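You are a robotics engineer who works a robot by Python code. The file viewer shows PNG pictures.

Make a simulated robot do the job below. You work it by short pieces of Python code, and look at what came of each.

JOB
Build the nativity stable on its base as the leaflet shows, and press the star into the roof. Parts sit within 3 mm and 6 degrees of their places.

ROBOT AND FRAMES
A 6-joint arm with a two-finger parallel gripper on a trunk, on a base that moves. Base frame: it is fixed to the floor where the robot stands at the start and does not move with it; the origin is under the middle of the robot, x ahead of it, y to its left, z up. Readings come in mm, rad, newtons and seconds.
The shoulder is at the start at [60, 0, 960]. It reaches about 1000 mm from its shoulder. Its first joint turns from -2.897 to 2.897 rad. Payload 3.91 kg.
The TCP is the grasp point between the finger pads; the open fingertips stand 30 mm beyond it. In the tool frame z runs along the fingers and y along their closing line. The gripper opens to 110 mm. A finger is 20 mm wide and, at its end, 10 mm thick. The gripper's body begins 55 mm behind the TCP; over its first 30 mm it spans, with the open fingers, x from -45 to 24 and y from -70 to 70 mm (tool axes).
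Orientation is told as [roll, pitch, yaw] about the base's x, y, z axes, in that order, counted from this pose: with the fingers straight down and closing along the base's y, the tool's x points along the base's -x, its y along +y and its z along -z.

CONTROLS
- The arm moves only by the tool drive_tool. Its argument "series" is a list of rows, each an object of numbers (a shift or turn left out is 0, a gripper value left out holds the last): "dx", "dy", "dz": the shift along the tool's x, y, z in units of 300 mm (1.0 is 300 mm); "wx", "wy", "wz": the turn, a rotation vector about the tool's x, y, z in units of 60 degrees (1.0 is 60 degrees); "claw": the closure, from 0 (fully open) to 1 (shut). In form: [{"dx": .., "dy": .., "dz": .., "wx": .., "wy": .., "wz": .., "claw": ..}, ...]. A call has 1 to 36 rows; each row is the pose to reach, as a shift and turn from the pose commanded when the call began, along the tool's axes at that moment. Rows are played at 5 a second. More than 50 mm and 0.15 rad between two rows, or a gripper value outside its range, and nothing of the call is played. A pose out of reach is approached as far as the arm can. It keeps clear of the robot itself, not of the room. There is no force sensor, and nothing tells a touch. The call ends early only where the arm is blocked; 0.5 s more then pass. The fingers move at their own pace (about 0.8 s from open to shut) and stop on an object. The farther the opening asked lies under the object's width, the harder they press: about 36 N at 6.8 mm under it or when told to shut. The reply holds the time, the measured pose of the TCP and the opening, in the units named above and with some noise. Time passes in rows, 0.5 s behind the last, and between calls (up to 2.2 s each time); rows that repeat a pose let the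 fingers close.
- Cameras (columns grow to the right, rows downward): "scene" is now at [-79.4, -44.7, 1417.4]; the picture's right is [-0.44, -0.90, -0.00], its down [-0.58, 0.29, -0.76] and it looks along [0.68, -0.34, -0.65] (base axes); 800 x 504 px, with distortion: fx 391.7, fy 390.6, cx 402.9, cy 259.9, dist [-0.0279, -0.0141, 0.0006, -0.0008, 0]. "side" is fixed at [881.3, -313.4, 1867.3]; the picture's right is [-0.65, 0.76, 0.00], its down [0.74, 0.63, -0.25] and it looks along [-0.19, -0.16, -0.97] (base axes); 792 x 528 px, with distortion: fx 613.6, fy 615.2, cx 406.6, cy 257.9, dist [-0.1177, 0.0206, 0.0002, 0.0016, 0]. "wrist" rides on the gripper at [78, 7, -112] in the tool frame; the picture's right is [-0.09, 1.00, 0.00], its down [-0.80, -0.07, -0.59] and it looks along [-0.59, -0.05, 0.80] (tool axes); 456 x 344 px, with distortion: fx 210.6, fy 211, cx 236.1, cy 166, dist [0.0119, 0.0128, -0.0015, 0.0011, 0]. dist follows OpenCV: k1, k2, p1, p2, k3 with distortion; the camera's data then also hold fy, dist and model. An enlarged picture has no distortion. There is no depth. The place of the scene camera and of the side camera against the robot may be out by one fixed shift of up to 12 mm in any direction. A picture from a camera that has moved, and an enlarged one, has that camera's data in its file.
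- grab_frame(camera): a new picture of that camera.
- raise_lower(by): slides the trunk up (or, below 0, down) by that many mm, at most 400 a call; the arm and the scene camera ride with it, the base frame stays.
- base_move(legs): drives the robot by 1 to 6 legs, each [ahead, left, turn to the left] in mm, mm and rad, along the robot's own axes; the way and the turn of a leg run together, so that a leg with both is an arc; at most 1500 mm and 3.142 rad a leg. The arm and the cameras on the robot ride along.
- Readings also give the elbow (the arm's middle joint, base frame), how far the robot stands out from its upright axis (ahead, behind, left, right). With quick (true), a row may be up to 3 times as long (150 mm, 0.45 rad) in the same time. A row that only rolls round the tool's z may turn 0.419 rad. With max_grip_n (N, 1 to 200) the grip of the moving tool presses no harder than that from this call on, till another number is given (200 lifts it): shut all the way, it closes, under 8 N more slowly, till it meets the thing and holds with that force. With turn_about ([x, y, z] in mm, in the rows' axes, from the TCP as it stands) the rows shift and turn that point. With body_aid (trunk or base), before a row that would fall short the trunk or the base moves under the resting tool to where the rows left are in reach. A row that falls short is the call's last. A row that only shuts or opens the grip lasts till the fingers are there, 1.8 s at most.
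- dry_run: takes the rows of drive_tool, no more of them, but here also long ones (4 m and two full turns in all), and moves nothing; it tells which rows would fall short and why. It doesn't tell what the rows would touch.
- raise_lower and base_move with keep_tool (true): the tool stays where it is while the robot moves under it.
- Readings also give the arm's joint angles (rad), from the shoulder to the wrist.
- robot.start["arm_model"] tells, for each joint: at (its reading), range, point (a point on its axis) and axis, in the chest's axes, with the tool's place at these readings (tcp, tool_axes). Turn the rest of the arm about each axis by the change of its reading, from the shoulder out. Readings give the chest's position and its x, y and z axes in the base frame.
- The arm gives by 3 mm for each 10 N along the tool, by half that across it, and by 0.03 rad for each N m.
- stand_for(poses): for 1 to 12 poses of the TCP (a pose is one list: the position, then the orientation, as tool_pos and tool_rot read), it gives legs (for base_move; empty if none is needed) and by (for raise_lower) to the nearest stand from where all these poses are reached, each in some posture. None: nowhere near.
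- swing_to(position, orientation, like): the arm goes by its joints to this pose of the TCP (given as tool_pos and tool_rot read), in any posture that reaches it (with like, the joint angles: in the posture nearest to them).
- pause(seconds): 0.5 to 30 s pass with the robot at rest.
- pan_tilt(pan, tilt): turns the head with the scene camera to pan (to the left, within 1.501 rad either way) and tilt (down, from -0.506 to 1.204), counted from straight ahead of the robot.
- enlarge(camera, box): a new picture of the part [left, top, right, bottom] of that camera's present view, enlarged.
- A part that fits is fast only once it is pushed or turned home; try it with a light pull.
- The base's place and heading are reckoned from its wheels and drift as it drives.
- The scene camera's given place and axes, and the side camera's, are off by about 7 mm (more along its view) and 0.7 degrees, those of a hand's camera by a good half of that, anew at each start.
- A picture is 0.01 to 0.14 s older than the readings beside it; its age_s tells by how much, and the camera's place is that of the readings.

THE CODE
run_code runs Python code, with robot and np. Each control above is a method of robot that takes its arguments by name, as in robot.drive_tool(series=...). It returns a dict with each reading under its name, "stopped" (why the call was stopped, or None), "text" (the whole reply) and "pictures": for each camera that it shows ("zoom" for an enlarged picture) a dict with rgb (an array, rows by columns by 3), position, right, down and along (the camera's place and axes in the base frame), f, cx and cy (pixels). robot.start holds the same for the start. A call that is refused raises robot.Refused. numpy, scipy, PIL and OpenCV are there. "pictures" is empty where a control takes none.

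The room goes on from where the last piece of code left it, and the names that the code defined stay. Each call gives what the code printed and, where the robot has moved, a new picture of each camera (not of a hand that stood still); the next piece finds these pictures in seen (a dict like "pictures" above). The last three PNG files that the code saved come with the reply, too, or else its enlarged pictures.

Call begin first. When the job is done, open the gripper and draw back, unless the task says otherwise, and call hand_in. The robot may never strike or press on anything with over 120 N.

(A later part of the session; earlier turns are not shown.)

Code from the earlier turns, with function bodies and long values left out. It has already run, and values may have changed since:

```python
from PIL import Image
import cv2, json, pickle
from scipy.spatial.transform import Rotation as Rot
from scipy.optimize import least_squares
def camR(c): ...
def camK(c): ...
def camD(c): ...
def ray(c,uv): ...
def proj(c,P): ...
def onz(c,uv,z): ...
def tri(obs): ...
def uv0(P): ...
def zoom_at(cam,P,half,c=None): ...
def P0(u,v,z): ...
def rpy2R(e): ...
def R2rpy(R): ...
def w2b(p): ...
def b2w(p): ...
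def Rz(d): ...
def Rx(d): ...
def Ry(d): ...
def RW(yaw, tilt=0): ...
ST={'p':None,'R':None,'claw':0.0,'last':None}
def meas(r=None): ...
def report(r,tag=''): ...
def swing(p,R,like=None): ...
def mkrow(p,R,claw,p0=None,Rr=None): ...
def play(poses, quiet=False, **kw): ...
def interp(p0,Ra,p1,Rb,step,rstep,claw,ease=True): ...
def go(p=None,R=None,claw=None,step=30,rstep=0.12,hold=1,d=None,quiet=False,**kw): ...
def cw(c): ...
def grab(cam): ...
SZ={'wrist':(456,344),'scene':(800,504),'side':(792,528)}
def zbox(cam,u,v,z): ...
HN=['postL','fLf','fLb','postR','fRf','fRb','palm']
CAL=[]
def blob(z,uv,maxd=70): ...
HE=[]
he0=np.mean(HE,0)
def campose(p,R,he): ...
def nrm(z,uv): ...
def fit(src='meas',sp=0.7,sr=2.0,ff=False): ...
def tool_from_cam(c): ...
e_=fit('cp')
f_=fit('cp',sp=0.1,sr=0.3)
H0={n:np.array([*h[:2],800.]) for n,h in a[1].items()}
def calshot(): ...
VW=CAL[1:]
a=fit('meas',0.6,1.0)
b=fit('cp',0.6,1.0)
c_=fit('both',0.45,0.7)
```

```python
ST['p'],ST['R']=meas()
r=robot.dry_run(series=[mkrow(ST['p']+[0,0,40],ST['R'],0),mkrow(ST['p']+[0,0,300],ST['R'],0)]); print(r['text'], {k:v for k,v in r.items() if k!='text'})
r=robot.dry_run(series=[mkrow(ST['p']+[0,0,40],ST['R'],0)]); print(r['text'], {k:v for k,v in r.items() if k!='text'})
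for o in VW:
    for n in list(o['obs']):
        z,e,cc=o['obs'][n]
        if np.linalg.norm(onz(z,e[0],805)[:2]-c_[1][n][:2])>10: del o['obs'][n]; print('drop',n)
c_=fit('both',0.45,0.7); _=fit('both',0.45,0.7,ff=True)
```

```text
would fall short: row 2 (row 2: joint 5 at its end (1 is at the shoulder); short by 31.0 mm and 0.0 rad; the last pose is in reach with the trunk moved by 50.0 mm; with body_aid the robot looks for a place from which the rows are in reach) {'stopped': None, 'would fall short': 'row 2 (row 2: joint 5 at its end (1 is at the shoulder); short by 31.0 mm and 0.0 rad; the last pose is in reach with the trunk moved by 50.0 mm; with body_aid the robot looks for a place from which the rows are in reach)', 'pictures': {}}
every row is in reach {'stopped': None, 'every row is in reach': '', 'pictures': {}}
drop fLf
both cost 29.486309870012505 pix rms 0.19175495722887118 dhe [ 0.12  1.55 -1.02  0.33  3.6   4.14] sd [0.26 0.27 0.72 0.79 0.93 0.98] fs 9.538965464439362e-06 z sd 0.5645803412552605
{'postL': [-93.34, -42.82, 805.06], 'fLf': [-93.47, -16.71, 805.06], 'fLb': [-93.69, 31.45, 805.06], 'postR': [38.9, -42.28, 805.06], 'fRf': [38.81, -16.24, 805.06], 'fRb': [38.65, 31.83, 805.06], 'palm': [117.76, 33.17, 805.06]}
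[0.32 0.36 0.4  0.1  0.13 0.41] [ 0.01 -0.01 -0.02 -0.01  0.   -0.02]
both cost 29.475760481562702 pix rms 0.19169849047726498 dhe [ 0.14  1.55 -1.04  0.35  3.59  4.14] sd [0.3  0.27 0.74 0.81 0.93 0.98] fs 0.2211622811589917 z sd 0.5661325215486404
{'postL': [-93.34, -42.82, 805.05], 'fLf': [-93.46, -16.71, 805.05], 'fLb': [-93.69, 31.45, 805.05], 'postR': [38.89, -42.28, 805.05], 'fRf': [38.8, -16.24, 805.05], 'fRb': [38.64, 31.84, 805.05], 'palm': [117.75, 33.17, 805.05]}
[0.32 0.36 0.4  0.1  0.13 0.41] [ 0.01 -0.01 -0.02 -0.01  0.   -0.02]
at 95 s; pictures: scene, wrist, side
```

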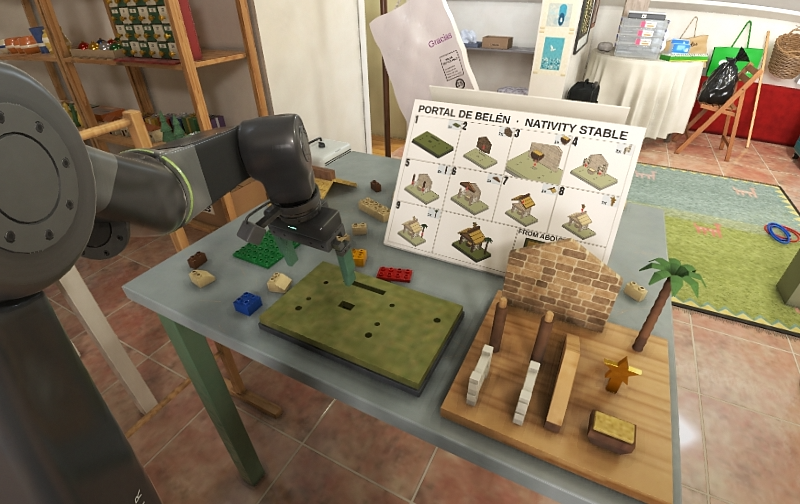

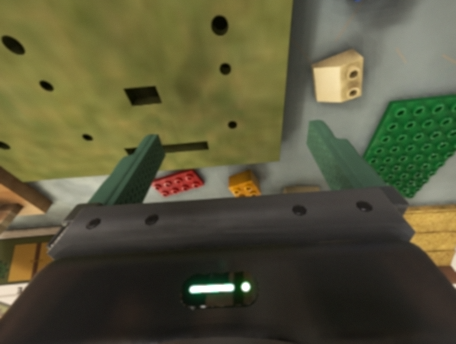

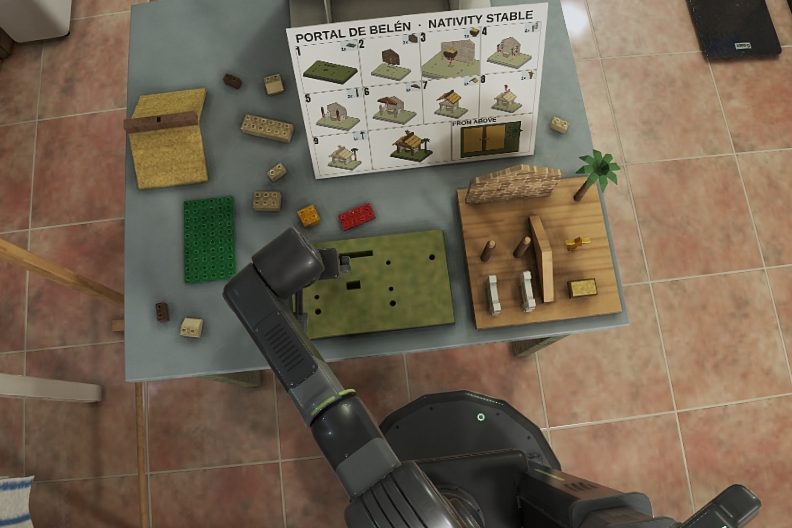

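```python
HEc=c_[0].copy(); HOLE={n:h.copy() for n,h in c_[1].items()}
def play(poses,quiet=False,tol=6,**kw):
    for i in range(0,len(poses),36):
        ch=poses[i:i+36]; rows=[mkrow(*q) for q in ch]
        dr=robot.dry_run(series=rows)
        if 'every row is in reach' not in dr: raise RuntimeError('not reachable: '+dr['text'])
        r=robot.drive_tool(series=rows,**kw)
        ST['p']=np.array(ch[-1][0],float);ST['R']=ch[-1][1].copy();ST['claw']=ch[-1][2];ST['last']=r
        p,R=meas(r)
        if r['stopped'] or 'short' in r['text'] or np.linalg.norm(p-ST['p'])>tol or Rot.from_matrix(R@ST['R'].T).magnitude()>0.04:
            print(r['text']); report(r,'STOPPED'); raise RuntimeError('stopped')
    if not quiet: report(r)
    return r
def toolpose(c):
    a=meas(); b=tool_from_cam(c)
    return (a[0]+b[0])/2, Rot.from_matrix([a[1],b[1]]).mean().as_matrix()
def setpose(c,C,Rc):
    d=dict(c); d['position']=np.array(C); d['right'],d['down'],d['along']=Rc; return d
FIX={}
def fixcam(cam,c):
    if cam=='wrist':
        p,R=toolpose(c); d=setpose(c,*campose(p,R,HEc)); d['tool']=(p,R); return d
    if cam in FIX: return setpose(c,*FIX[cam])
    return c
def mosaic(cam,box,zf,name=None,fix=True):
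    W,H=SZ[cam]; tw,th=W/zf,H/zf
    l,t,r_,b=box
    nx=max(1,int(np.ceil((r_-l-tw)/(tw*0.9)))+1); ny=max(1,int(np.ceil((b-t-th)/(th*0.9)))+1)
    xs=np.linspace(l+tw/2,r_-tw/2,nx) if nx>1 else [(l+r_)/2]; ys=np.linspace(t+th/2,b-th/2,ny) if ny>1 else [(t+b)/2]
    T=[zbox(cam,x,y,zf) for y in ys for x in xs]
    f=float(np.mean([z['f'] for z in T]))
    x0=min(-z['cx']/z['f'] for z in T);x1=max((z['rgb'].shape[1]-1-z['cx'])/z['f'] for z in T)
    y0=min(-z['cy']/z['f'] for z in T);y1=max((z['rgb'].shape[0]-1-z['cy'])/z['f'] for z in T)
    cx,cy=-x0*f,-y0*f; Wm,Hm=int((x1-x0)*f)+1,int((y1-y0)*f)+1
    acc=np.zeros((Hm,Wm,3),np.float32); ws=np.zeros((Hm,Wm),np.float32)+1e-6
    for z in T:
        s=f/z['f']; M=np.array([[s,0,cx-s*z['cx']],[0,s,cy-s*z['cy']]])
        h,w=z['rgb'].shape[:2]
        wt=np.minimum.outer(np.minimum(np.arange(h),np.arange(h)[::-1]),np.minimum(np.arange(w),np.arange(w)[::-1])).astype(np.float32)+0.01
        ww=cv2.warpAffine(wt,M,(Wm,Hm)); acc+=cv2.warpAffine(z['rgb'].astype(np.float32),M,(Wm,Hm),flags=cv2.INTER_CUBIC,borderMode=cv2.BORDER_REPLICATE)*ww[...,None]; ws+=ww
    out={k:v for k,v in T[0].items()}; out.update(rgb=np.clip(acc/ws[...,None],0,255).astype(np.uint8),f=f,cx=cx,cy=cy)
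    if fix: out=fixcam(cam,out)
    if name: Image.fromarray(out['rgb']).save(name+'.png')
    return out
go(d=[0,0,100],step=25)
r=swing([-250,-60,1000],RW(90))
MS=mosaic('scene',[255,235,715,504],4,'ms',fix=False); print(MS['rgb'].shape)
MD=mosaic('side',[280,140,630,345],5,'md',fix=False); print(MD['rgb'].shape)
```

```text
cmd [-94.15  18.85 962.7 ] err [-0.45 -0.69 -1.  ] rot err mrad [0. 0. 0.] w 109.6 chestz 761.6 stop None
swing cmd [-250.  -60. 1000.] err [ 0.28  0.51 -0.7 ] rot err mrad [ 3.  -3.  -3.7] w 109.6 chestz 761.6 stop None
(1099, 1864, 3)
(1022, 1754, 3)
at 98 s; pictures: scene, wrist, side, ms.png, md.png
```

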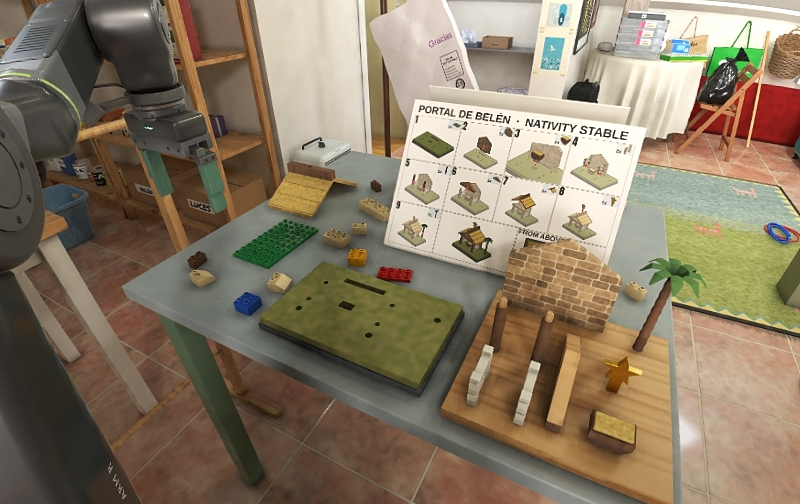

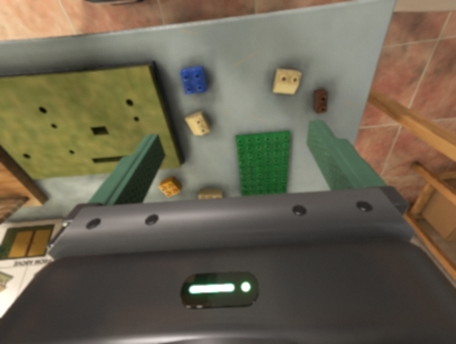

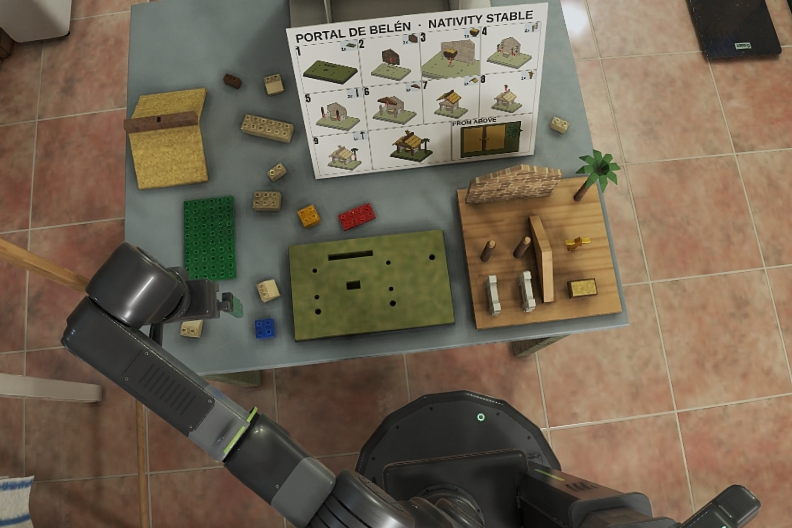

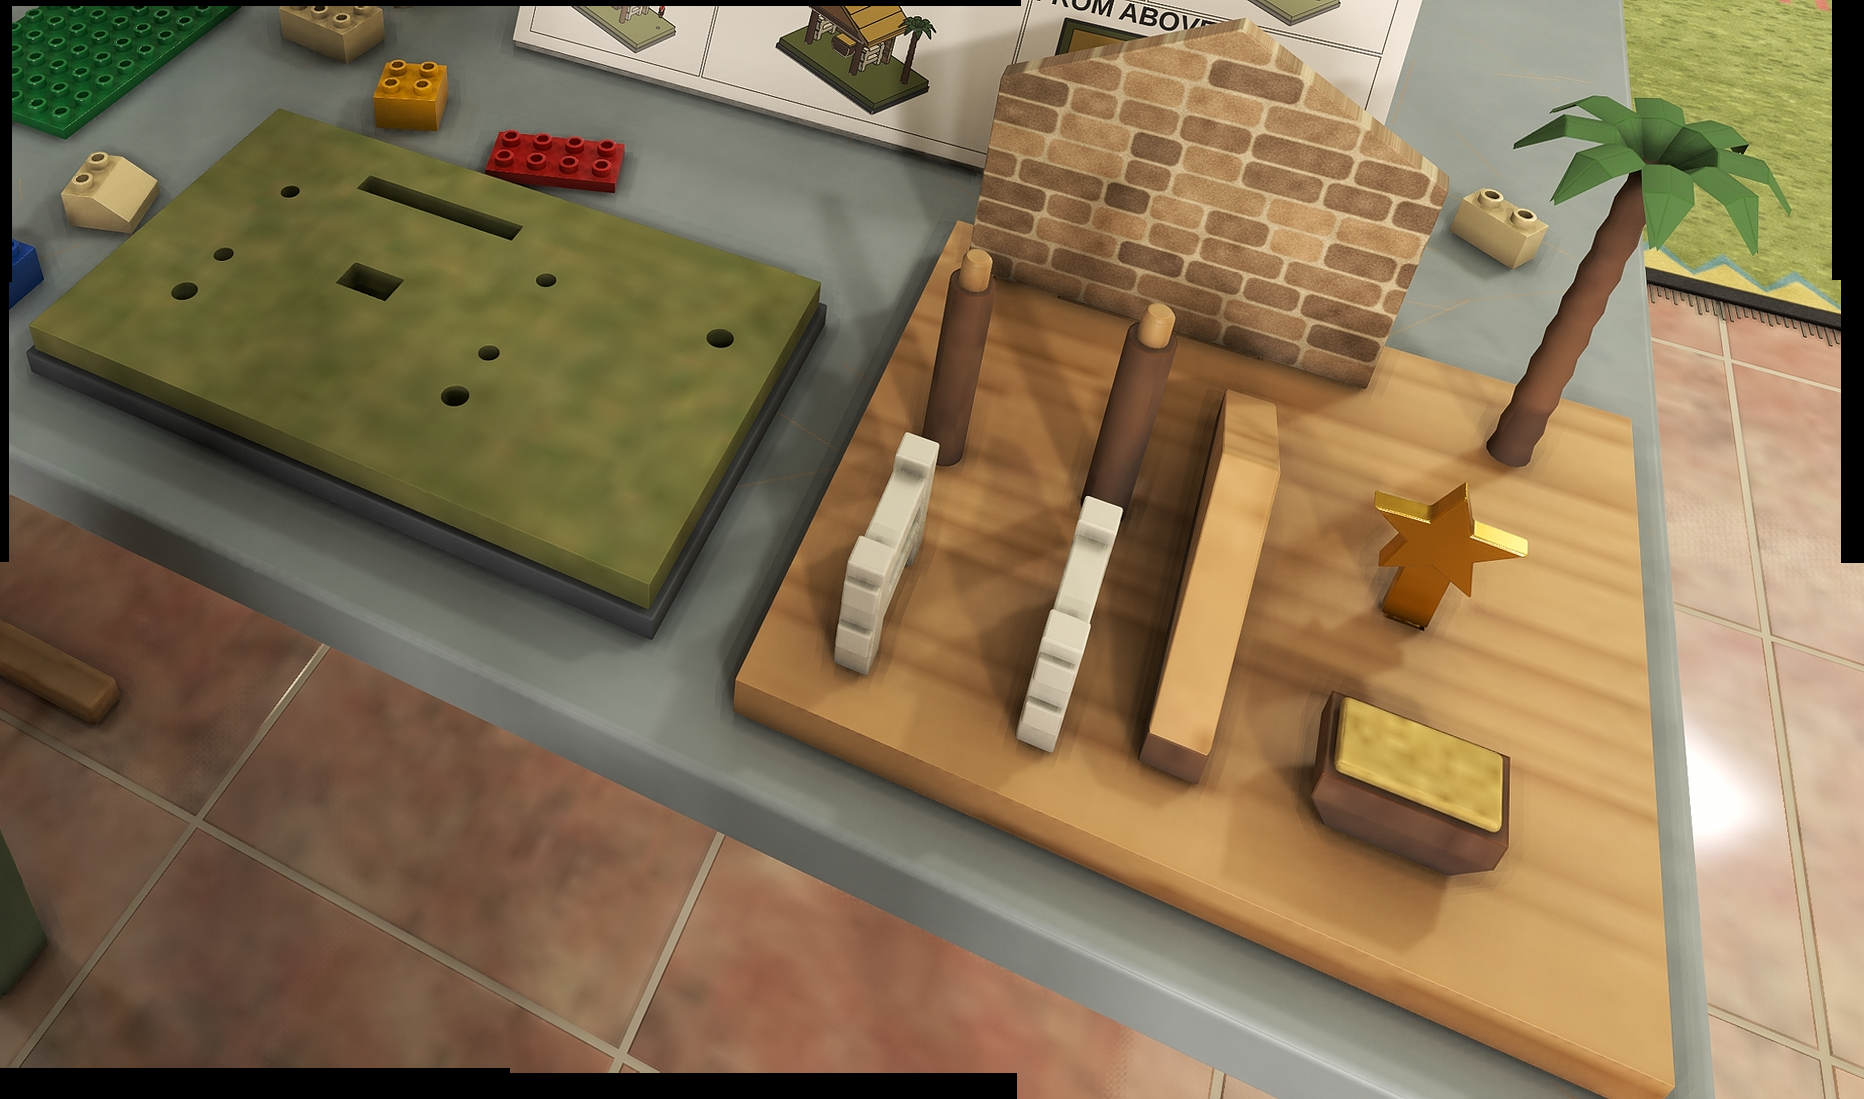

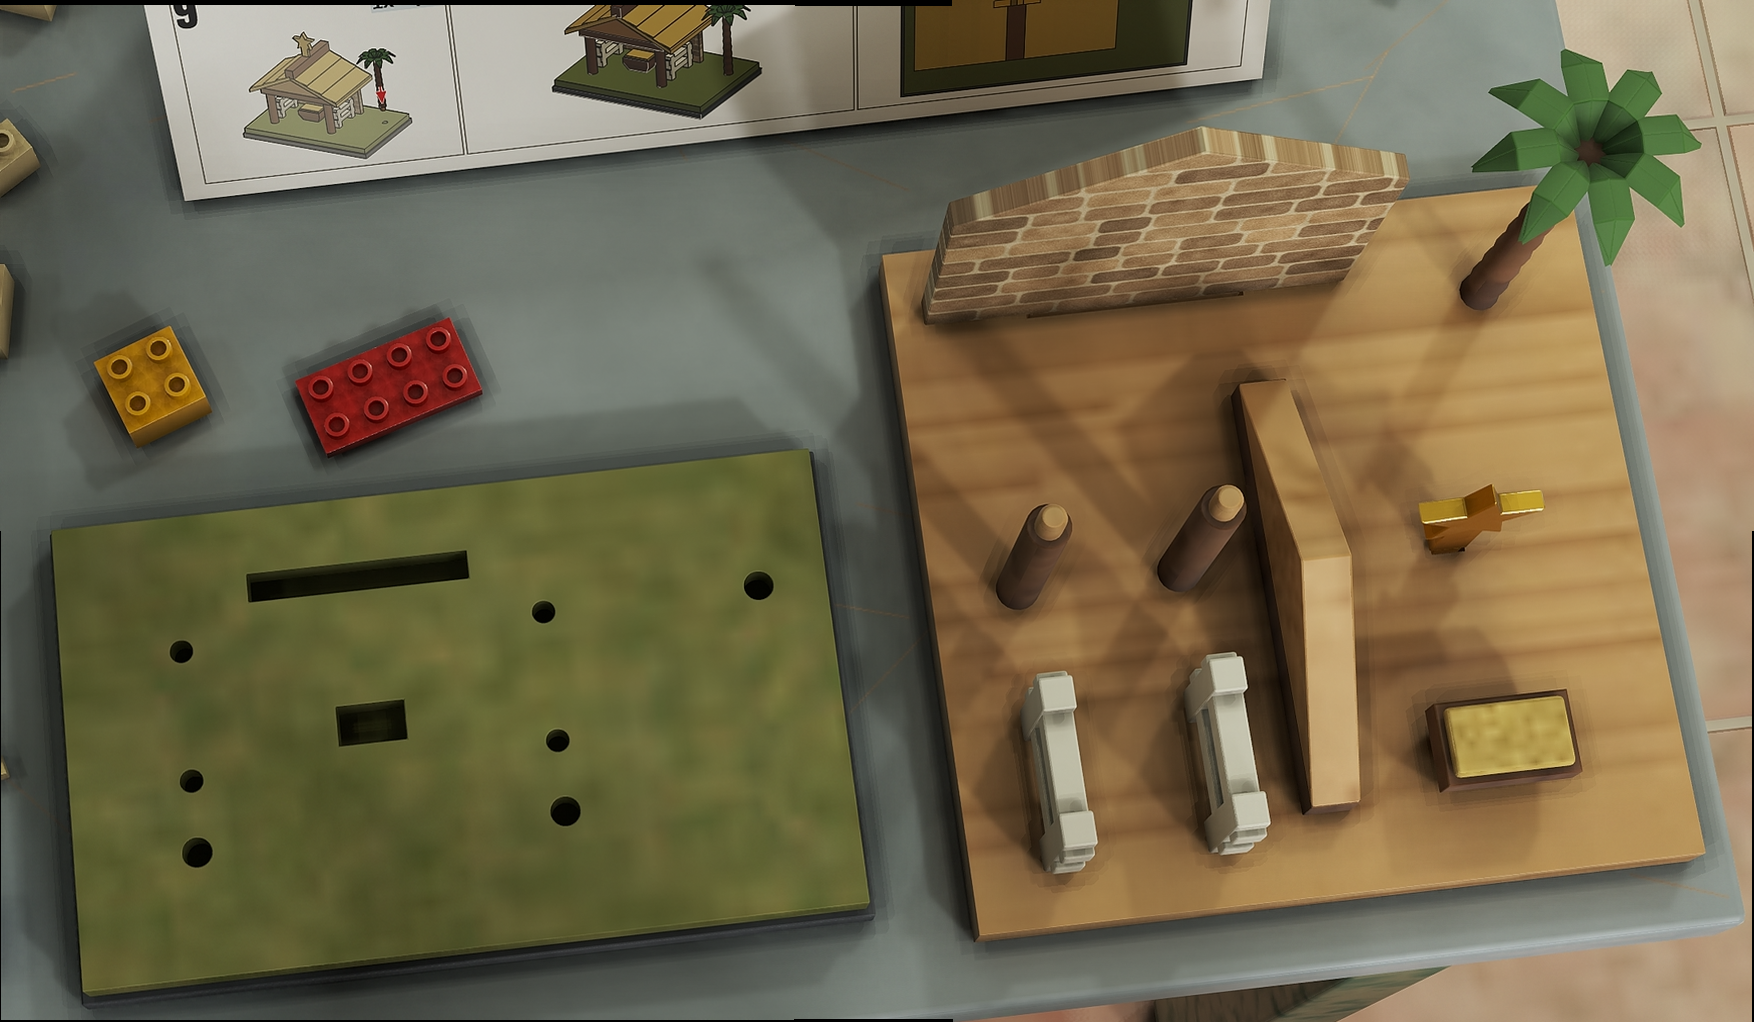

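```python
go([0,-30,1000],RW(90),step=40)
go([260,30,1000],RW(90),step=40,hold=3)
W1=mosaic('wrist',[110,0,360,200],4,'w1'); print(W1['rgb'].shape)
go([290,20,1000],RW(0),step=40,hold=3)
W2=mosaic('wrist',[110,0,360,200],4,'w2')
```

```text
cmd [   0.  -30. 1000.] err [-0.28 -0.34  0.4 ] rot err mrad [ 4.   3.  -2.7] w 109.6 chestz 761.6 stop None
 cmd [ 260.   30. 1000.] err [1.52 0.84 0.6 ] rot err mrad [ 4.   3.  -2.7] w 109.6 chestz 761.4 stop None
(799, 999, 3)
 cmd [ 290.   20. 1000.] err [1.04 1.18 0.8 ] rot err mrad [-6.  -1.   2.9] w 109.6 chestz 761.4 stop None
at 109 s; pictures: scene, wrist, side, w1.png, w2.png
```

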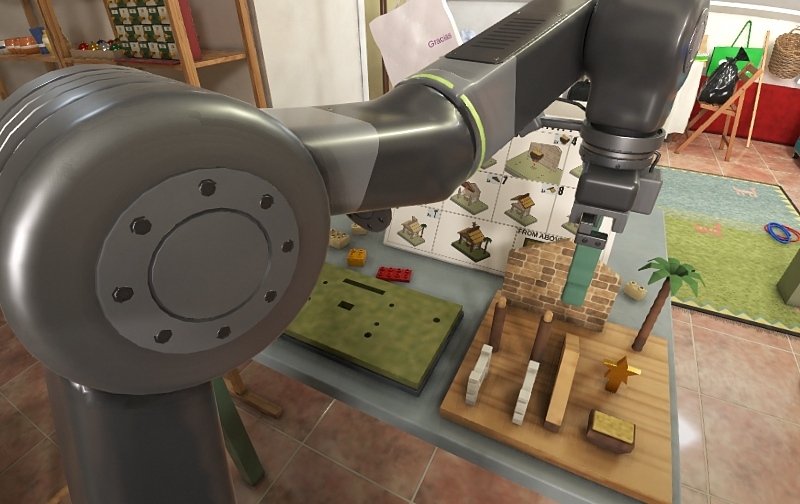

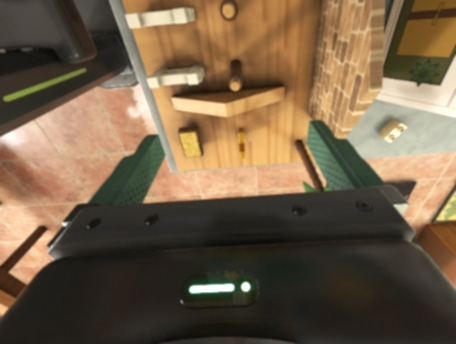

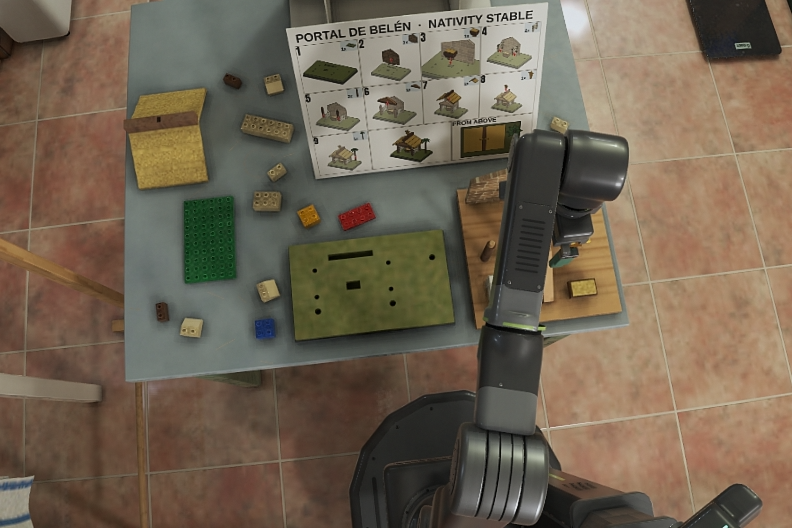

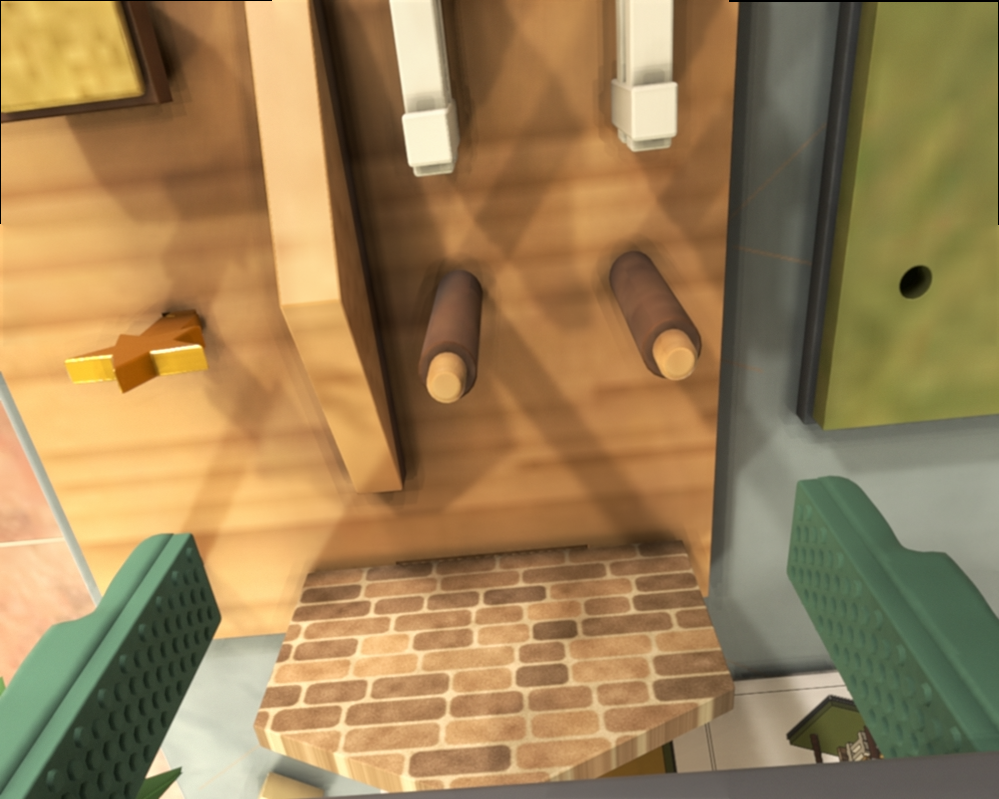

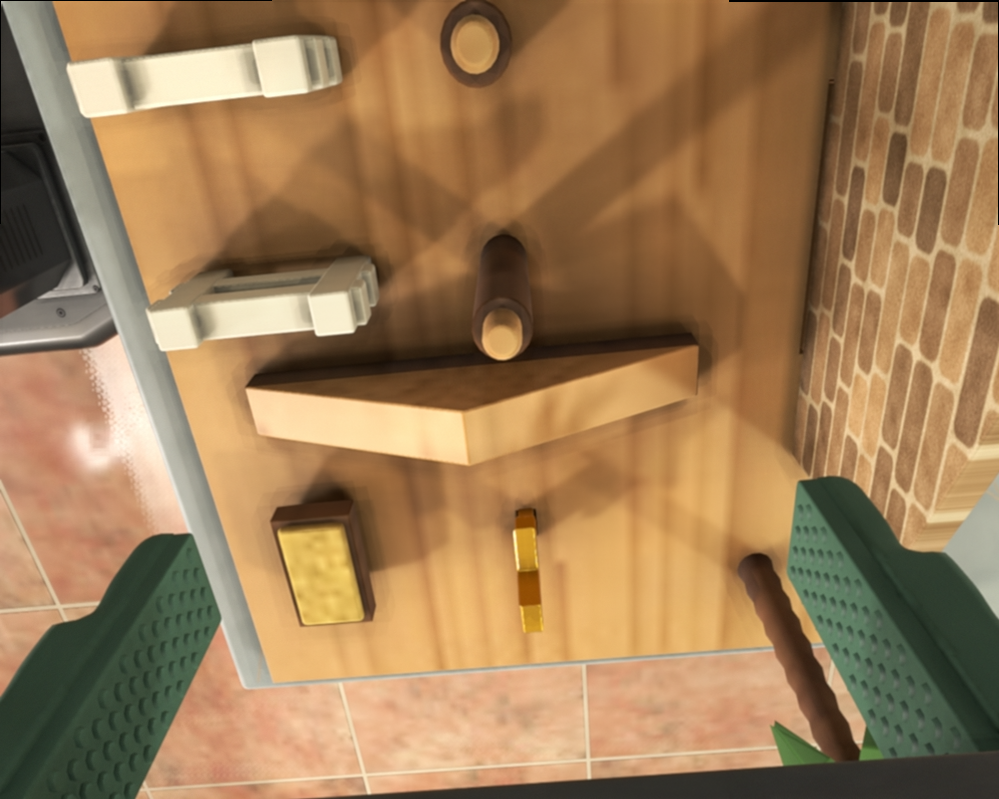

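```python
V={'S':MS,'D':MD,'1':W1,'2':W2}
PTS={}
for n,a,b in zip(HN,[(184,291),(223,254),(290,191),(455,396),(488,353),(546,280),(720,338)],[(197,852),(191,780),(181,651),(565,811),(557,740),(543,611),(758,585)]):
    ea=blob(MS,a,10); eb=blob(MD,b,10); print(n,np.round(ea[1][0],1),np.round(ea[1][1],1),np.round(eb[1][0],1),np.round(eb[1][1],1))
    PTS[n]={'S':ea[1][0],'D':eb[1][0]}
PTS['palm']['1']=blob(W1,(915,281),10)[1][0]
PTS.update({
'bBR':{'S':(821,283),'D':(809,450),'1':(823,430)},'bFR':{'S':(650,584),'D':(868,904)},'bFL':{'S':(31,325),'D':(84,992)},'bBL':{'S':(279,109),'D':(52,533)},
'sFL':{'S':(357,188),'D':(249,602)},'sBL':{'S':(369,176),'D':(247,575)},'sBR':{'S':(523,227),'D':(467,551)},'sFR':{'S':(513,240),'D':(469,577)},
'mhFL':{'S':(336,283),'D':(339,746)},'mhBL':{'S':(356,263),'D':(336,707)},'mhBR':{'S':(404,280),'D':(404,700)},'mhFR':{'S':(385,301),'D':(407,739)},
'post1':{'S':(977,257),'D':(1052,519),'1':(679,361),'2':(473,43)},'post2':{'S':(1159,312),'D':(1229,499),'1':(445,384),'2':(502,340)},
'gAL':{'D':(1303,559),'1':(341,301),'2':(465,411)},'gAR':{'D':(1351,555),'1':(281,305),'2':(469,464),'S':(1279,470)},
'gFL':{'S':(1149,735),'D':(1312,806),'2':(247,388)},'gFR':{'S':(1208,755),'D':(1359,802),'2':(258,433)},
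'gBL':{'S':(1226,390),'D':(1240,383),'1':(402,489),'2':(698,345)},'gBR':{'S':(1277,404),'D':(1285,380),'1':(356,491),'2':(697,393)},
'wBL':{'D':(925,324),'1':(681,541)},'wBR':{'S':(1366,388),'D':(1343,281),'1':(309,573)},'wTL':{'S':(1002,76),'D':(950,232),'1':(734,681)},'wTR':{'S':(1444,195),'D':(1409,183),'1':(254,726)},'wA':{'S':(1243,32),'D':(1205,153)},'wAb':{'S':(1246,17),'D':(1199,126)},
'mBL':{'S':(1333,691),'D':(1433,704),'1':(160,103),'2':(350,516)},'mBR':{'S':(1510,756),'D':(1567,690),'2':(371,621)},'mFR':{'S':(1506,841),'D':(1582,769),'2':(300,626)},'mFL':{'S':(1323,776),'D':(1446,783),'2':(272,522)},
'tFL':{'S':(736,678),'D':(977,936)},'tFR':{'S':(1674,1087),'D':(1705,852),'2':(273,683)},'tBL':{'S':(958,221),'D':(881,255)},
'f1F':{'S':(870,554),'D':(1078,828),'2':(102,87)},'f1B':{'S':(918,447),'D':(1056,692),'1':(652,112),'2':(280,66)},
'f2F':{'S':(1066,632),'D':(1251,808),'2':(175,327)},'f2B':{'S':(1101,514),'D':(1227,674),'1':(429,138),'2':(332,313)},
'palmtop':{'S':(1655,163),'D':(1590,151)},'starTip':{'S':(1465,497),'D':(1497,507),'1':(122,367),'2':(518,571)},
})
def pin(c,P):
    q=camR(c)@(P-c['position']); return np.array([c['cx']+c['f']*q[0]/q[2],c['cy']+c['f']*q[1]/q[2]])
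def bundle(V,PTS,known,pri):
    vk=list(V); free=[n for n in PTS if n not in known]
    X0=np.array([tri([(V[k],uv) for k,uv in PTS[n].items()])[0] for n in free]).reshape(-1,3)
    Rs={k:camR(V[k]) for k in vk}
    def un(x):
        cams={k:(V[k]['position']+x[6*i:6*i+3],Rs[k]@Rot.from_rotvec(x[6*i+3:6*i+6]/1000).as_matrix().T) for i,k in enumerate(vk)}
        X=dict(zip(free,x[6*len(vk):].reshape(-1,3))); X.update(known); return cams,X
    def res(x):
        cams,X=un(x); rr=[]
        for n in PTS:
            for k,uv in PTS[n].items():
                C,Rc=cams[k]; q=Rc@(X[n]-C); c=V[k]
                rr+=list((np.array([c['cx']+c['f']*q[0]/q[2],c['cy']+c['f']*q[1]/q[2]])-uv)/(0.3 if n in known else 1.0))
        for i,k in enumerate(vk): rr+=list(x[6*i:6*i+6]/np.repeat(pri[k],3))
        return np.array(rr)
    s=least_squares(res,np.r_[np.zeros(6*len(vk)),X0.ravel()],loss='soft_l1'); cams,X=un(s.x)
    for i,k in enumerate(vk): print(k,s.x[6*i:6*i+6])
    Vn={k:setpose(V[k],*cams[k]) for k in vk}
    for n in PTS: print(n,X[n].round(1),{k:round(float(np.linalg.norm(pin(Vn[k],X[n])-uv)),1) for k,uv in PTS[n].items()})
    return cams,X,Vn
cams,X,Vn=bundle(V,PTS,HOLE,{'S':(15,20),'D':(25,25),'1':(0.5,1),'2':(0.5,1)})
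FIX['scene']=cams['S']; FIX['side']=cams['D']; print(cams['S'][0],cams['D'][0])
```

```text
postL [184.3 290.9] [15.8 25.8] [197.  852.3] [28.7 30.3]
fLf [223.3 253.9] [11.7 19.4] [191.3 780.9] [22.2 23.4]
fLb [289.8 191.4] [11.  18.4] [181.  651.3] [21.5 22.9]
postR [454.7 396.1] [18.9 27.9] [565.2 811.1] [28.6 30.1]
fRf [488.3 353. ] [13.7 20.9] [557.4 740.4] [21.7 23.3]
fRb [545.8 280.1] [12.3 19.5] [543.4 611.7] [21.6 23.1]
palm [719.9 338.2] [17.9 26.7] [758.4 585.4] [27.8 29.5]
S [  3.5  -12.84   9.46  -4.42   5.49   4.88]
D [ 3.64  0.63  4.46 -2.43 -1.39  5.02]
1 [-0.04  0.21  0.24  0.29 -0.44 -0.73]
2 [ 0.49  0.14 -0.29  0.3   0.07 -0.47]
postL [-93.3 -42.8 805.1] {'S': 0.2, 'D': 0.1}
fLf [-93.5 -16.7 805.1] {'S': 0.1, 'D': 0.0}
fLb [-93.7  31.5 805.1] {'S': 0.3, 'D': 0.1}
postR [ 38.9 -42.3 805.1] {'S': 0.1, 'D': 0.2}
fRf [ 38.8 -16.2 805.1] {'S': 0.2, 'D': 0.1}
fRb [ 38.6  31.8 805.1] {'S': 0.2, 'D': 0.2}
palm [117.8  33.2 805.1] {'S': 0.1, 'D': 0.2, '1': 0.2}
bBR [142.5  82.8 805.1] {'S': 0.5, 'D': 0.6, '1': 1.5}
bFR [142.9 -87.1 806.1] {'S': 2.2, 'D': 1.4}
bFL [-136.4  -87.8  805.2] {'S': 1.8, 'D': 1.2}
bBL [-137.5   81.3  804.6] {'S': 0.6, 'D': 0.4}
sFL [-67.7  47.1 805.1] {'S': 0.1, 'D': 0.0}
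sBL [-67.8  57.3 804.9] {'S': 0.6, 'D': 0.4}
sBR [ 13.1  57.7 804.9] {'S': 0.2, 'D': 0.2}
sFR [ 13.1  48.1 804.7] {'S': 0.7, 'D': 0.5}
mhFL [-39.6  -9.6 804.8] {'S': 0.1, 'D': 0.1}
mhBL [-39.5   4.9 804.5] {'S': 0.2, 'D': 0.2}
mhBR [-14.8   4.6 805.1] {'S': 0.1, 'D': 0.1}
mhFR [-15.   -9.7 805. ] {'S': 0.3, 'D': 0.3}
post1 [212.7  23.1 894.3] {'S': 0.1, 'D': 0.7, '1': 1.6, '2': 0.6}
post2 [272.9  23.5 894.2] {'S': 1.0, 'D': 0.2, '1': 0.9, '2': 0.2}
gAL [303.4   9.2 857. ] {'D': 1.6, '1': 0.9, '2': 0.1}
gAR [320.2   8.4 858.3] {'D': 0.8, '1': 0.3, '2': 0.5, 'S': 0.4}
gFL [304.  -70.8 811.9] {'S': 0.5, 'D': 0.8, '2': 0.8}
gFR [320.5 -70.9 813.4] {'S': 0.9, 'D': 0.7, '2': 0.5}
gBL [303.2  88.6 812.1] {'S': 2.0, 'D': 1.0, '1': 0.4, '2': 0.7}
gBR [320.4  88.4 812.3] {'S': 1.3, 'D': 0.9, '1': 2.1, '2': 1.4}
wBL [192.9 129.3 798.1] {'D': 0.7, '1': 0.8}
wBR [351.9 129.1 798.4] {'S': 0.4, 'D': 0.7, '1': 1.3}
wTL [192.7 127.7 897. ] {'S': 3.2, 'D': 2.7, '1': 1.5}
wTR [352.1 128.8 896.4] {'S': 2.9, 'D': 0.7, '1': 5.4}
wA [272.7 129.9 941.1] {'S': 0.1, 'D': 0.1}
wAb [272.1 139.3 941.9] {'S': 0.4, 'D': 0.4}
mBL [349.5 -41.  825.6] {'S': 0.1, 'D': 0.7, '1': 0.5, '2': 2.6}
mBR [396.9 -41.4 827.1] {'S': 0.2, 'D': 0.5, '2': 0.3}
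mFR [396.3 -70.3 827.7] {'S': 0.5, 'D': 1.3, '2': 0.2}
mFL [350.  -70.5 824.7] {'S': 0.7, 'D': 3.7, '2': 2.1}
tFL [ 181.1 -101.6  797.9] {'S': 2.1, 'D': 1.5}
tFR [ 445.2 -100.6  798.1] {'S': 0.5, 'D': 0.7, '2': 1.2}
tBL [180.2 159.1 795.9] {'S': 0.4, 'D': 0.3}
f1F [213.2 -74.9 849.1] {'S': 1.4, 'D': 1.2, '2': 0.5}
f1B [213.1 -27.5 850.4] {'S': 0.4, 'D': 1.5, '1': 3.4, '2': 0.7}
f2F [273.3 -75.1 848.8] {'S': 0.3, 'D': 1.6, '2': 0.9}
f2B [273.  -27.2 849.6] {'S': 0.7, 'D': 0.6, '1': 0.7, '2': 0.5}
palmtop [402.2 119.2 934.7] {'S': 0.2, 'D': 0.3}
starTip [371.3  20.2 860.3] {'S': 5.5, 'D': 6.8, '1': 2.5, '2': 29.3}
[ 275.35 -381.05 1237.36] [  40.92 -234.8  1871.76]
at 109 s; pictures: none, as the robot has not moved
```

```python
def toolcam(c):  # wrist picture in tool frame
    return setpose(c,HEc[:3],Rot.from_rotvec(HEc[3:]).as_matrix().T)
tc=toolcam(W1)
print([onz(tc,p,30).round(1) for p in [(190,534),(220,617),(797,481),(787,574)]])
def cl(w): return float(np.clip(1-w/110,0,1))
def onp(c,uv,ax,val):
    o,d=ray(c,uv); return o+d*(val-o[ax])/d[ax]
def view(cam,P,zf,name=None,n=1):
    c=fixcam(cam,grab(cam)); u,v=proj(c,P)[0]; W,H=SZ[cam]
    k=1+(n-1)*0.89
    return mosaic(cam,[u-k*W/zf/2,v-k*H/zf/2,u+k*W/zf/2,v+k*H/zf/2],zf,name)
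def draw(c,polys,name,col=(255,0,0),pts=[],up=1):
    im=cv2.resize(c['rgb'],None,fx=up,fy=up,interpolation=cv2.INTER_CUBIC) if up!=1 else c['rgb'].copy()
    for P in polys:
        q=(np.array([pin(c,np.array(p,float)) for p in P])+0.5)*up-0.5
        cv2.polylines(im,[np.round(q*16).astype(np.int32)],False,col,1,cv2.LINE_AA,4)
    for p in pts:
        q=(pin(c,np.array(p,float))+0.5)*up-0.5; cv2.circle(im,tuple(np.round(q*16).astype(int).tolist()),24,(0,255,255),-1,cv2.LINE_AA,4)
    Image.fromarray(im).save(name+'.png'); return im
go([272.4,134.3,985],RW(0),claw=cl(40),step=25,hold=3)
W=mosaic('wrist',[175,20,305,200],5,'w')
```

```text
[array([  9.2, -56.3,  30. ]), array([ -9.5, -56. ,  30. ]), array([ 9.5, 56.1, 30. ]), array([-10. ,  56.3,  30. ])]
 cmd [272.4 134.3 985. ] err [-0.41 -0.17  1.2 ] rot err mrad [-1.   1.   0.9] w 40.0 chestz 761.4 stop None
at 111 s; pictures: scene, wrist, side, w.png
```

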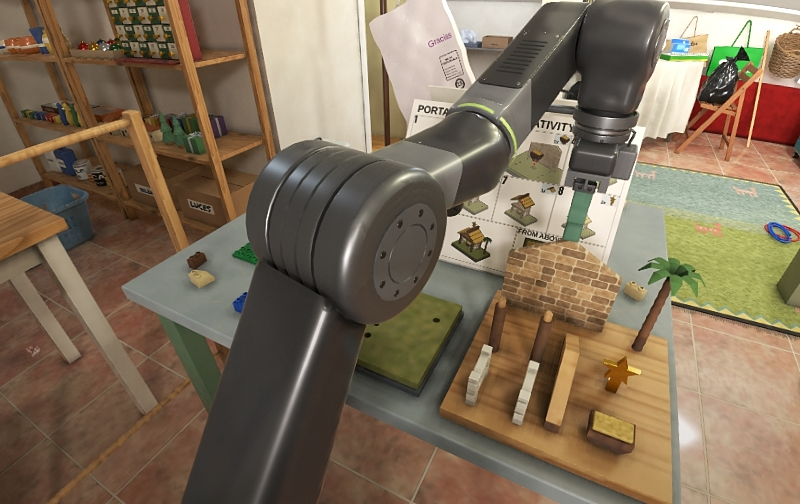

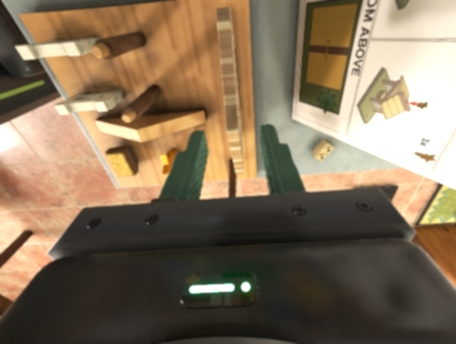

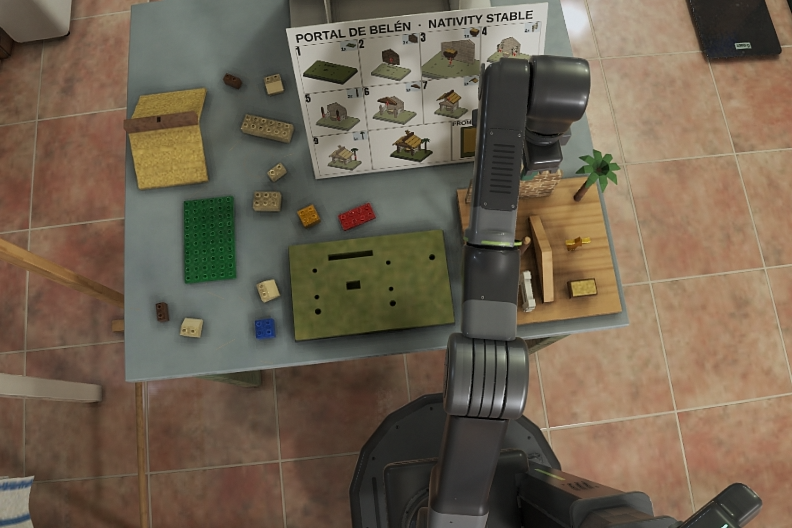

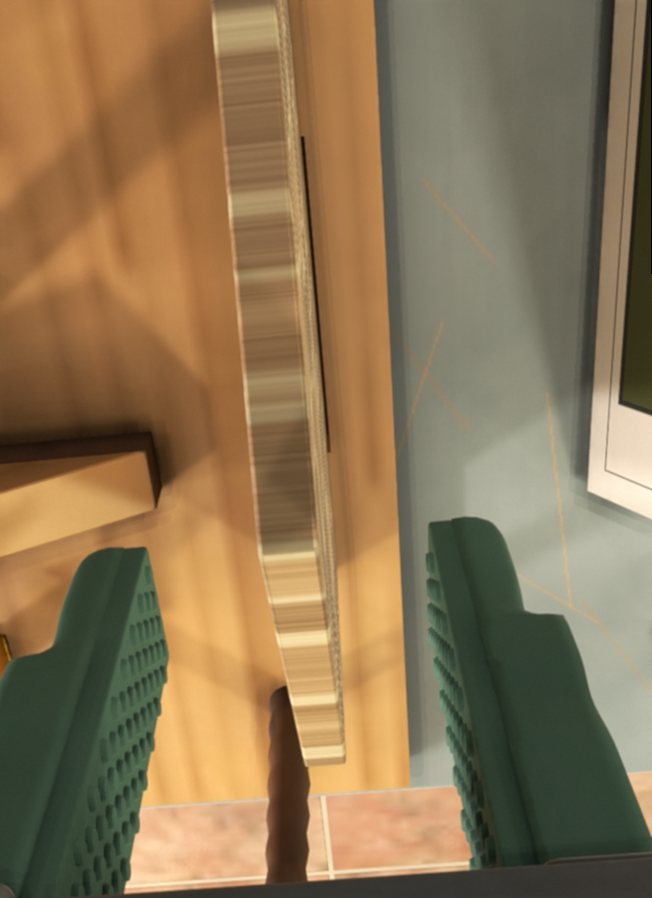

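```python
print(W['tool'][0])
for uv,z in [((259,558),941.5),((316,555),941.5),((307,765),897),((345,763),897),((213,25),901),((275,22),901),((303,137),798),((329,452),798)]:
    print(onz(W,uv,z))
```

```text
[271.95 134.03 985.68]
[273.08 128.29 941.5 ]
[273.37 137.66 941.5 ]
[351.91 129.23 897.  ]
[352.12 138.44 897.  ]
[201.58 127.96 901.  ]
[202.05 137.6  901.  ]
[230.79 139.14 798.  ]
[313.05 139.34 798.  ]
at 111 s; pictures: none, as the robot has not moved
```

```python
def grip(claw,n=5,**kw):
    return play([(ST['p'],ST['R'],claw)]*n,**kw)
go([272.4,133.5,922],RW(0.3),claw=cl(24),step=12,hold=2)
grip(1.0,7,max_grip_n=12)
grip(1.0,4,max_grip_n=200)
GP={'wall':toolpose(grab('wrist'))}; print(GP['wall'][0])
go(d=[0,0,6],step=2,hold=2)
go(d=[0,0,44],step=6,hold=3)
S=view('scene',[272,133,850],4,'s')
```

```text
cmd [272.4 133.5 922. ] err [0.49 0.11 0.5 ] rot err mrad [-3.   1.  -4.3] w 24.0 chestz 761.4 stop None
 cmd [272.4 133.5 922. ] err [ 0.4  -0.53  0.4 ] rot err mrad [-5.  -1.  -2.3] w 10.1 chestz 761.4 stop None
 cmd [272.4 133.5 922. ] err [0.58 0.46 1.8 ] rot err mrad [-0.   2.  -4.3] w 9.7 chestz 761.4 stop None
[272.5  133.59 922.94]
 cmd [272.4 133.5 928. ] err [0.11 1.39 0.9 ] rot err mrad [ 3.   6.  -2.3] w 9.7 chestz 761.4 stop None
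 cmd [272.4 133.5 972. ] err [ 0.41 -0.25 -0.5 ] rot err mrad [-1.  -0.  -2.3] w 9.7 chestz 761.4 stop None
at 122 s; pictures: scene, wrist, side, s.png
```

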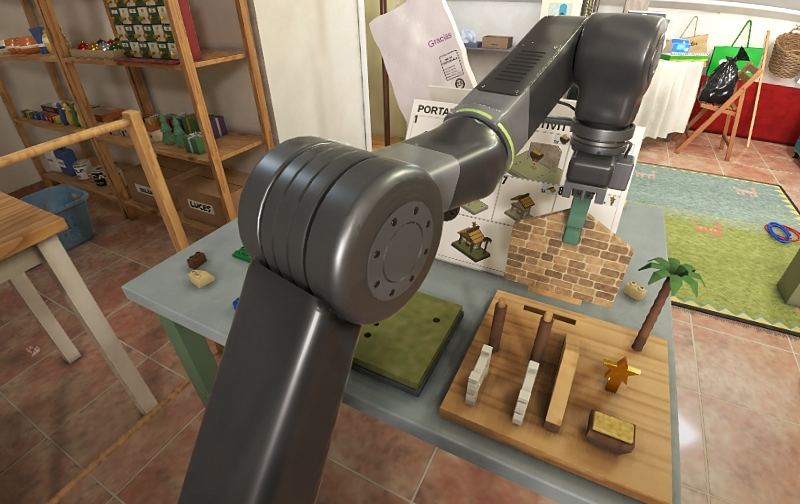

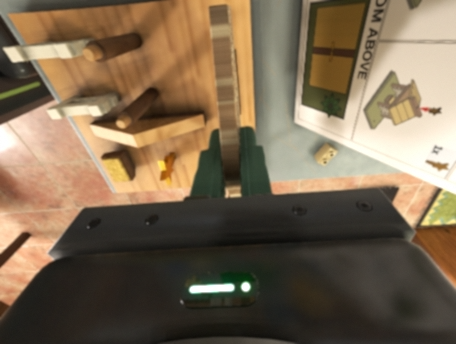

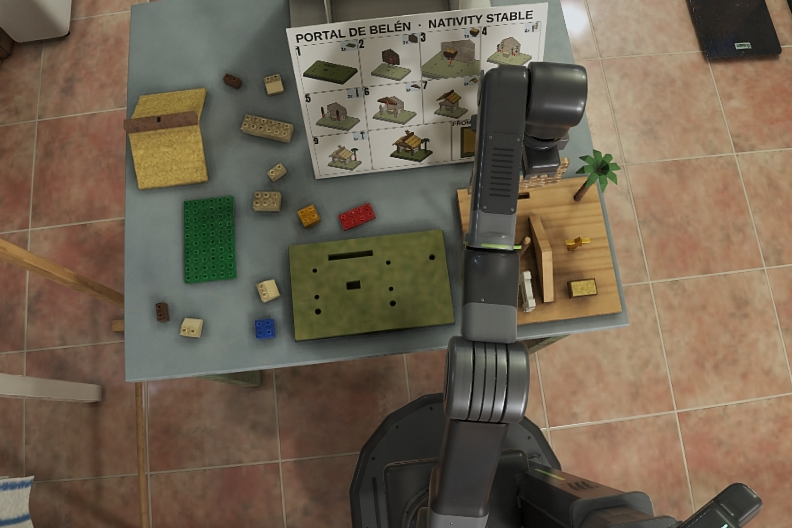

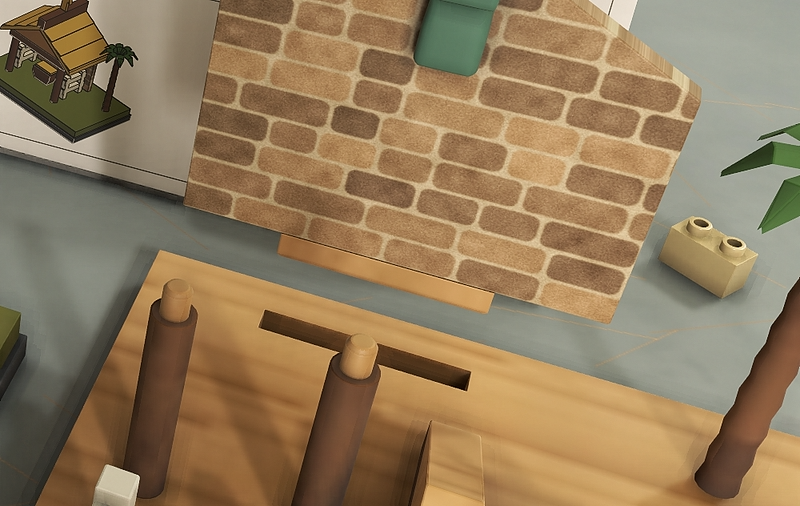

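```python
print([onp(S,uv,1,128.7).round(1) for uv in [(184,205),(610,323),(281,234),(277,254),(488,313),(493,292)]])
go([60,133.5,975],step=25)
go([-27.3,52.5,975],RW(0.3),step=15)
go([-27.3,52.5,947],step=6,hold=3)
S=view('scene',[-27,40,815],6,'s')
W=mosaic('wrist',[190,0,270,130],6,'w')
```

```text
[array([190.7, 128.7, 847.4]), array([350.1, 128.7, 848.9]), array([230.2, 128.7, 846.8]), array([230.4, 128.7, 836.4]), array([310.4, 128.7, 837.5]), array([309.7, 128.7, 847.9])]
 cmd [ 60.  133.5 975. ] err [-0.56  0.41 -0.3 ] rot err mrad [-1.  -0.  -2.3] w 0.0 chestz 761.4 stop None
 cmd [-27.3  52.5 975. ] err [0.14 0.38 1.4 ] rot err mrad [-1.  -0.  -2.3] w 0.0 chestz 761.4 stop None
 cmd [-27.3  52.5 947. ] err [ 0.16 -1.1   0.8 ] rot err mrad [-1.  -0.  -2.3] w 0.0 chestz 761.4 stop None
at 131 s; pictures: scene, wrist, side, s.png, w.png
```

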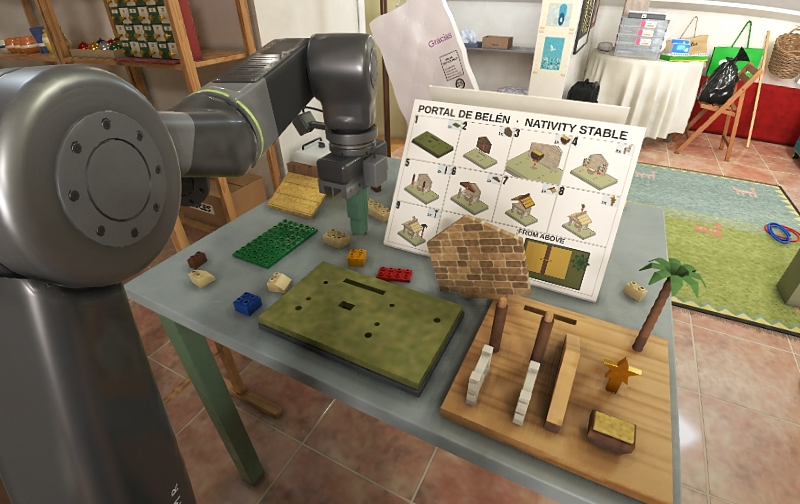

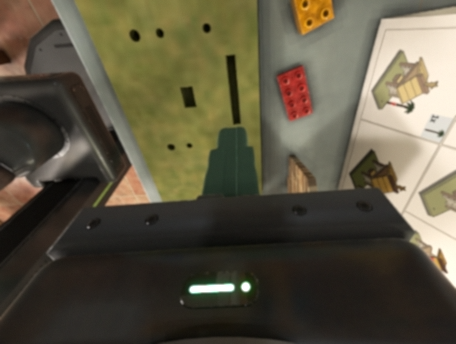

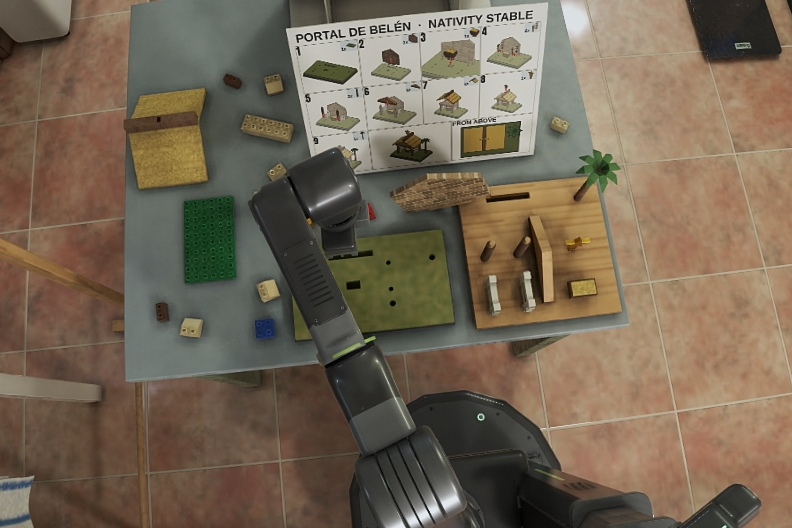

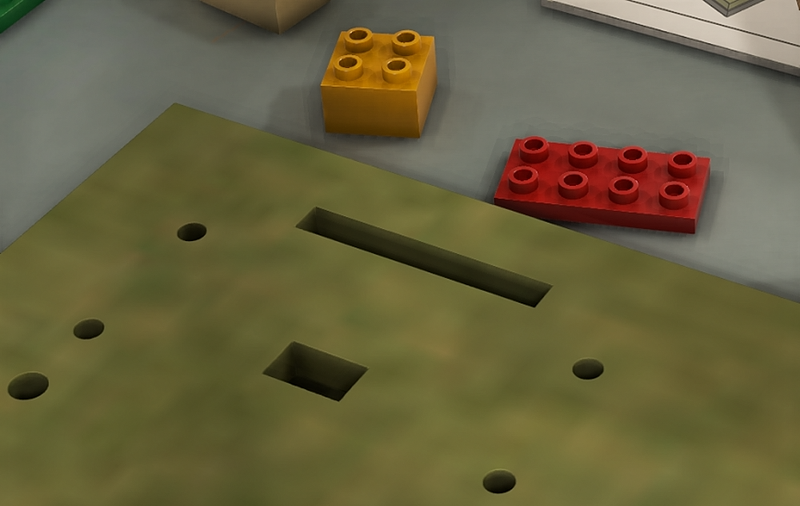

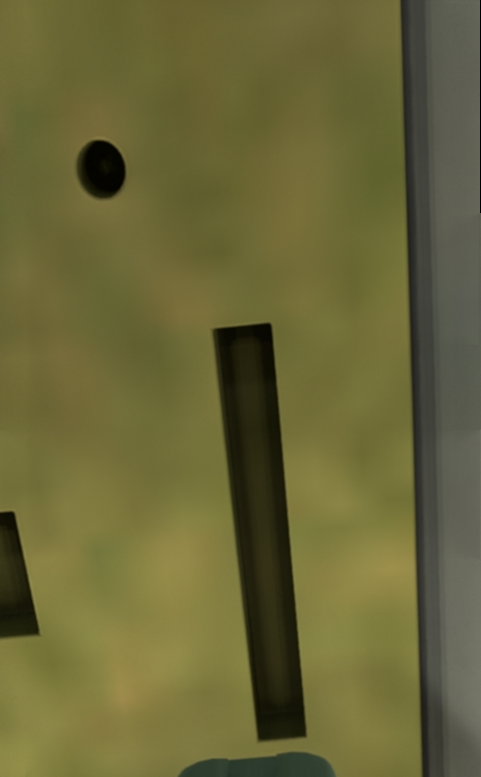

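```python
print(ST['last']['text'])
S=mosaic('scene',[410,200,550,320],6,'s')
D=mosaic('side',[375,150,505,235],6,'d')
```

```text
t: 130.6
tool_pos: [732.8, -567.1, 947.8]
tool_rot: [-0.001, 0.0, 2.394]
gripper_width: 0.0
joint angles: [1.223, 0.494, 0.0, 0.969, 0.0, 1.677, 1.916]
elbow: [934.0, -258.7, 1161.4]
joints allow a turn about the tool's z of: [1.047, -4.887]
trunk travel left (down, up): [-175.0, 365.0]
robot x, y, heading: [954.3, -66.9, -0.747]
stands out: [284.0, 280.0, 280.0, 572.0]
chest position: [954.3, -72.0, 761.4]
chest axes: [[0.7321, -0.6812, 0.0], [0.6812, 0.7321, 0.0016], [-0.0011, -0.0011, 1.0]]
head pan, tilt: [-1.1, 0.62]
at 131 s; pictures: s.png, d.png
```

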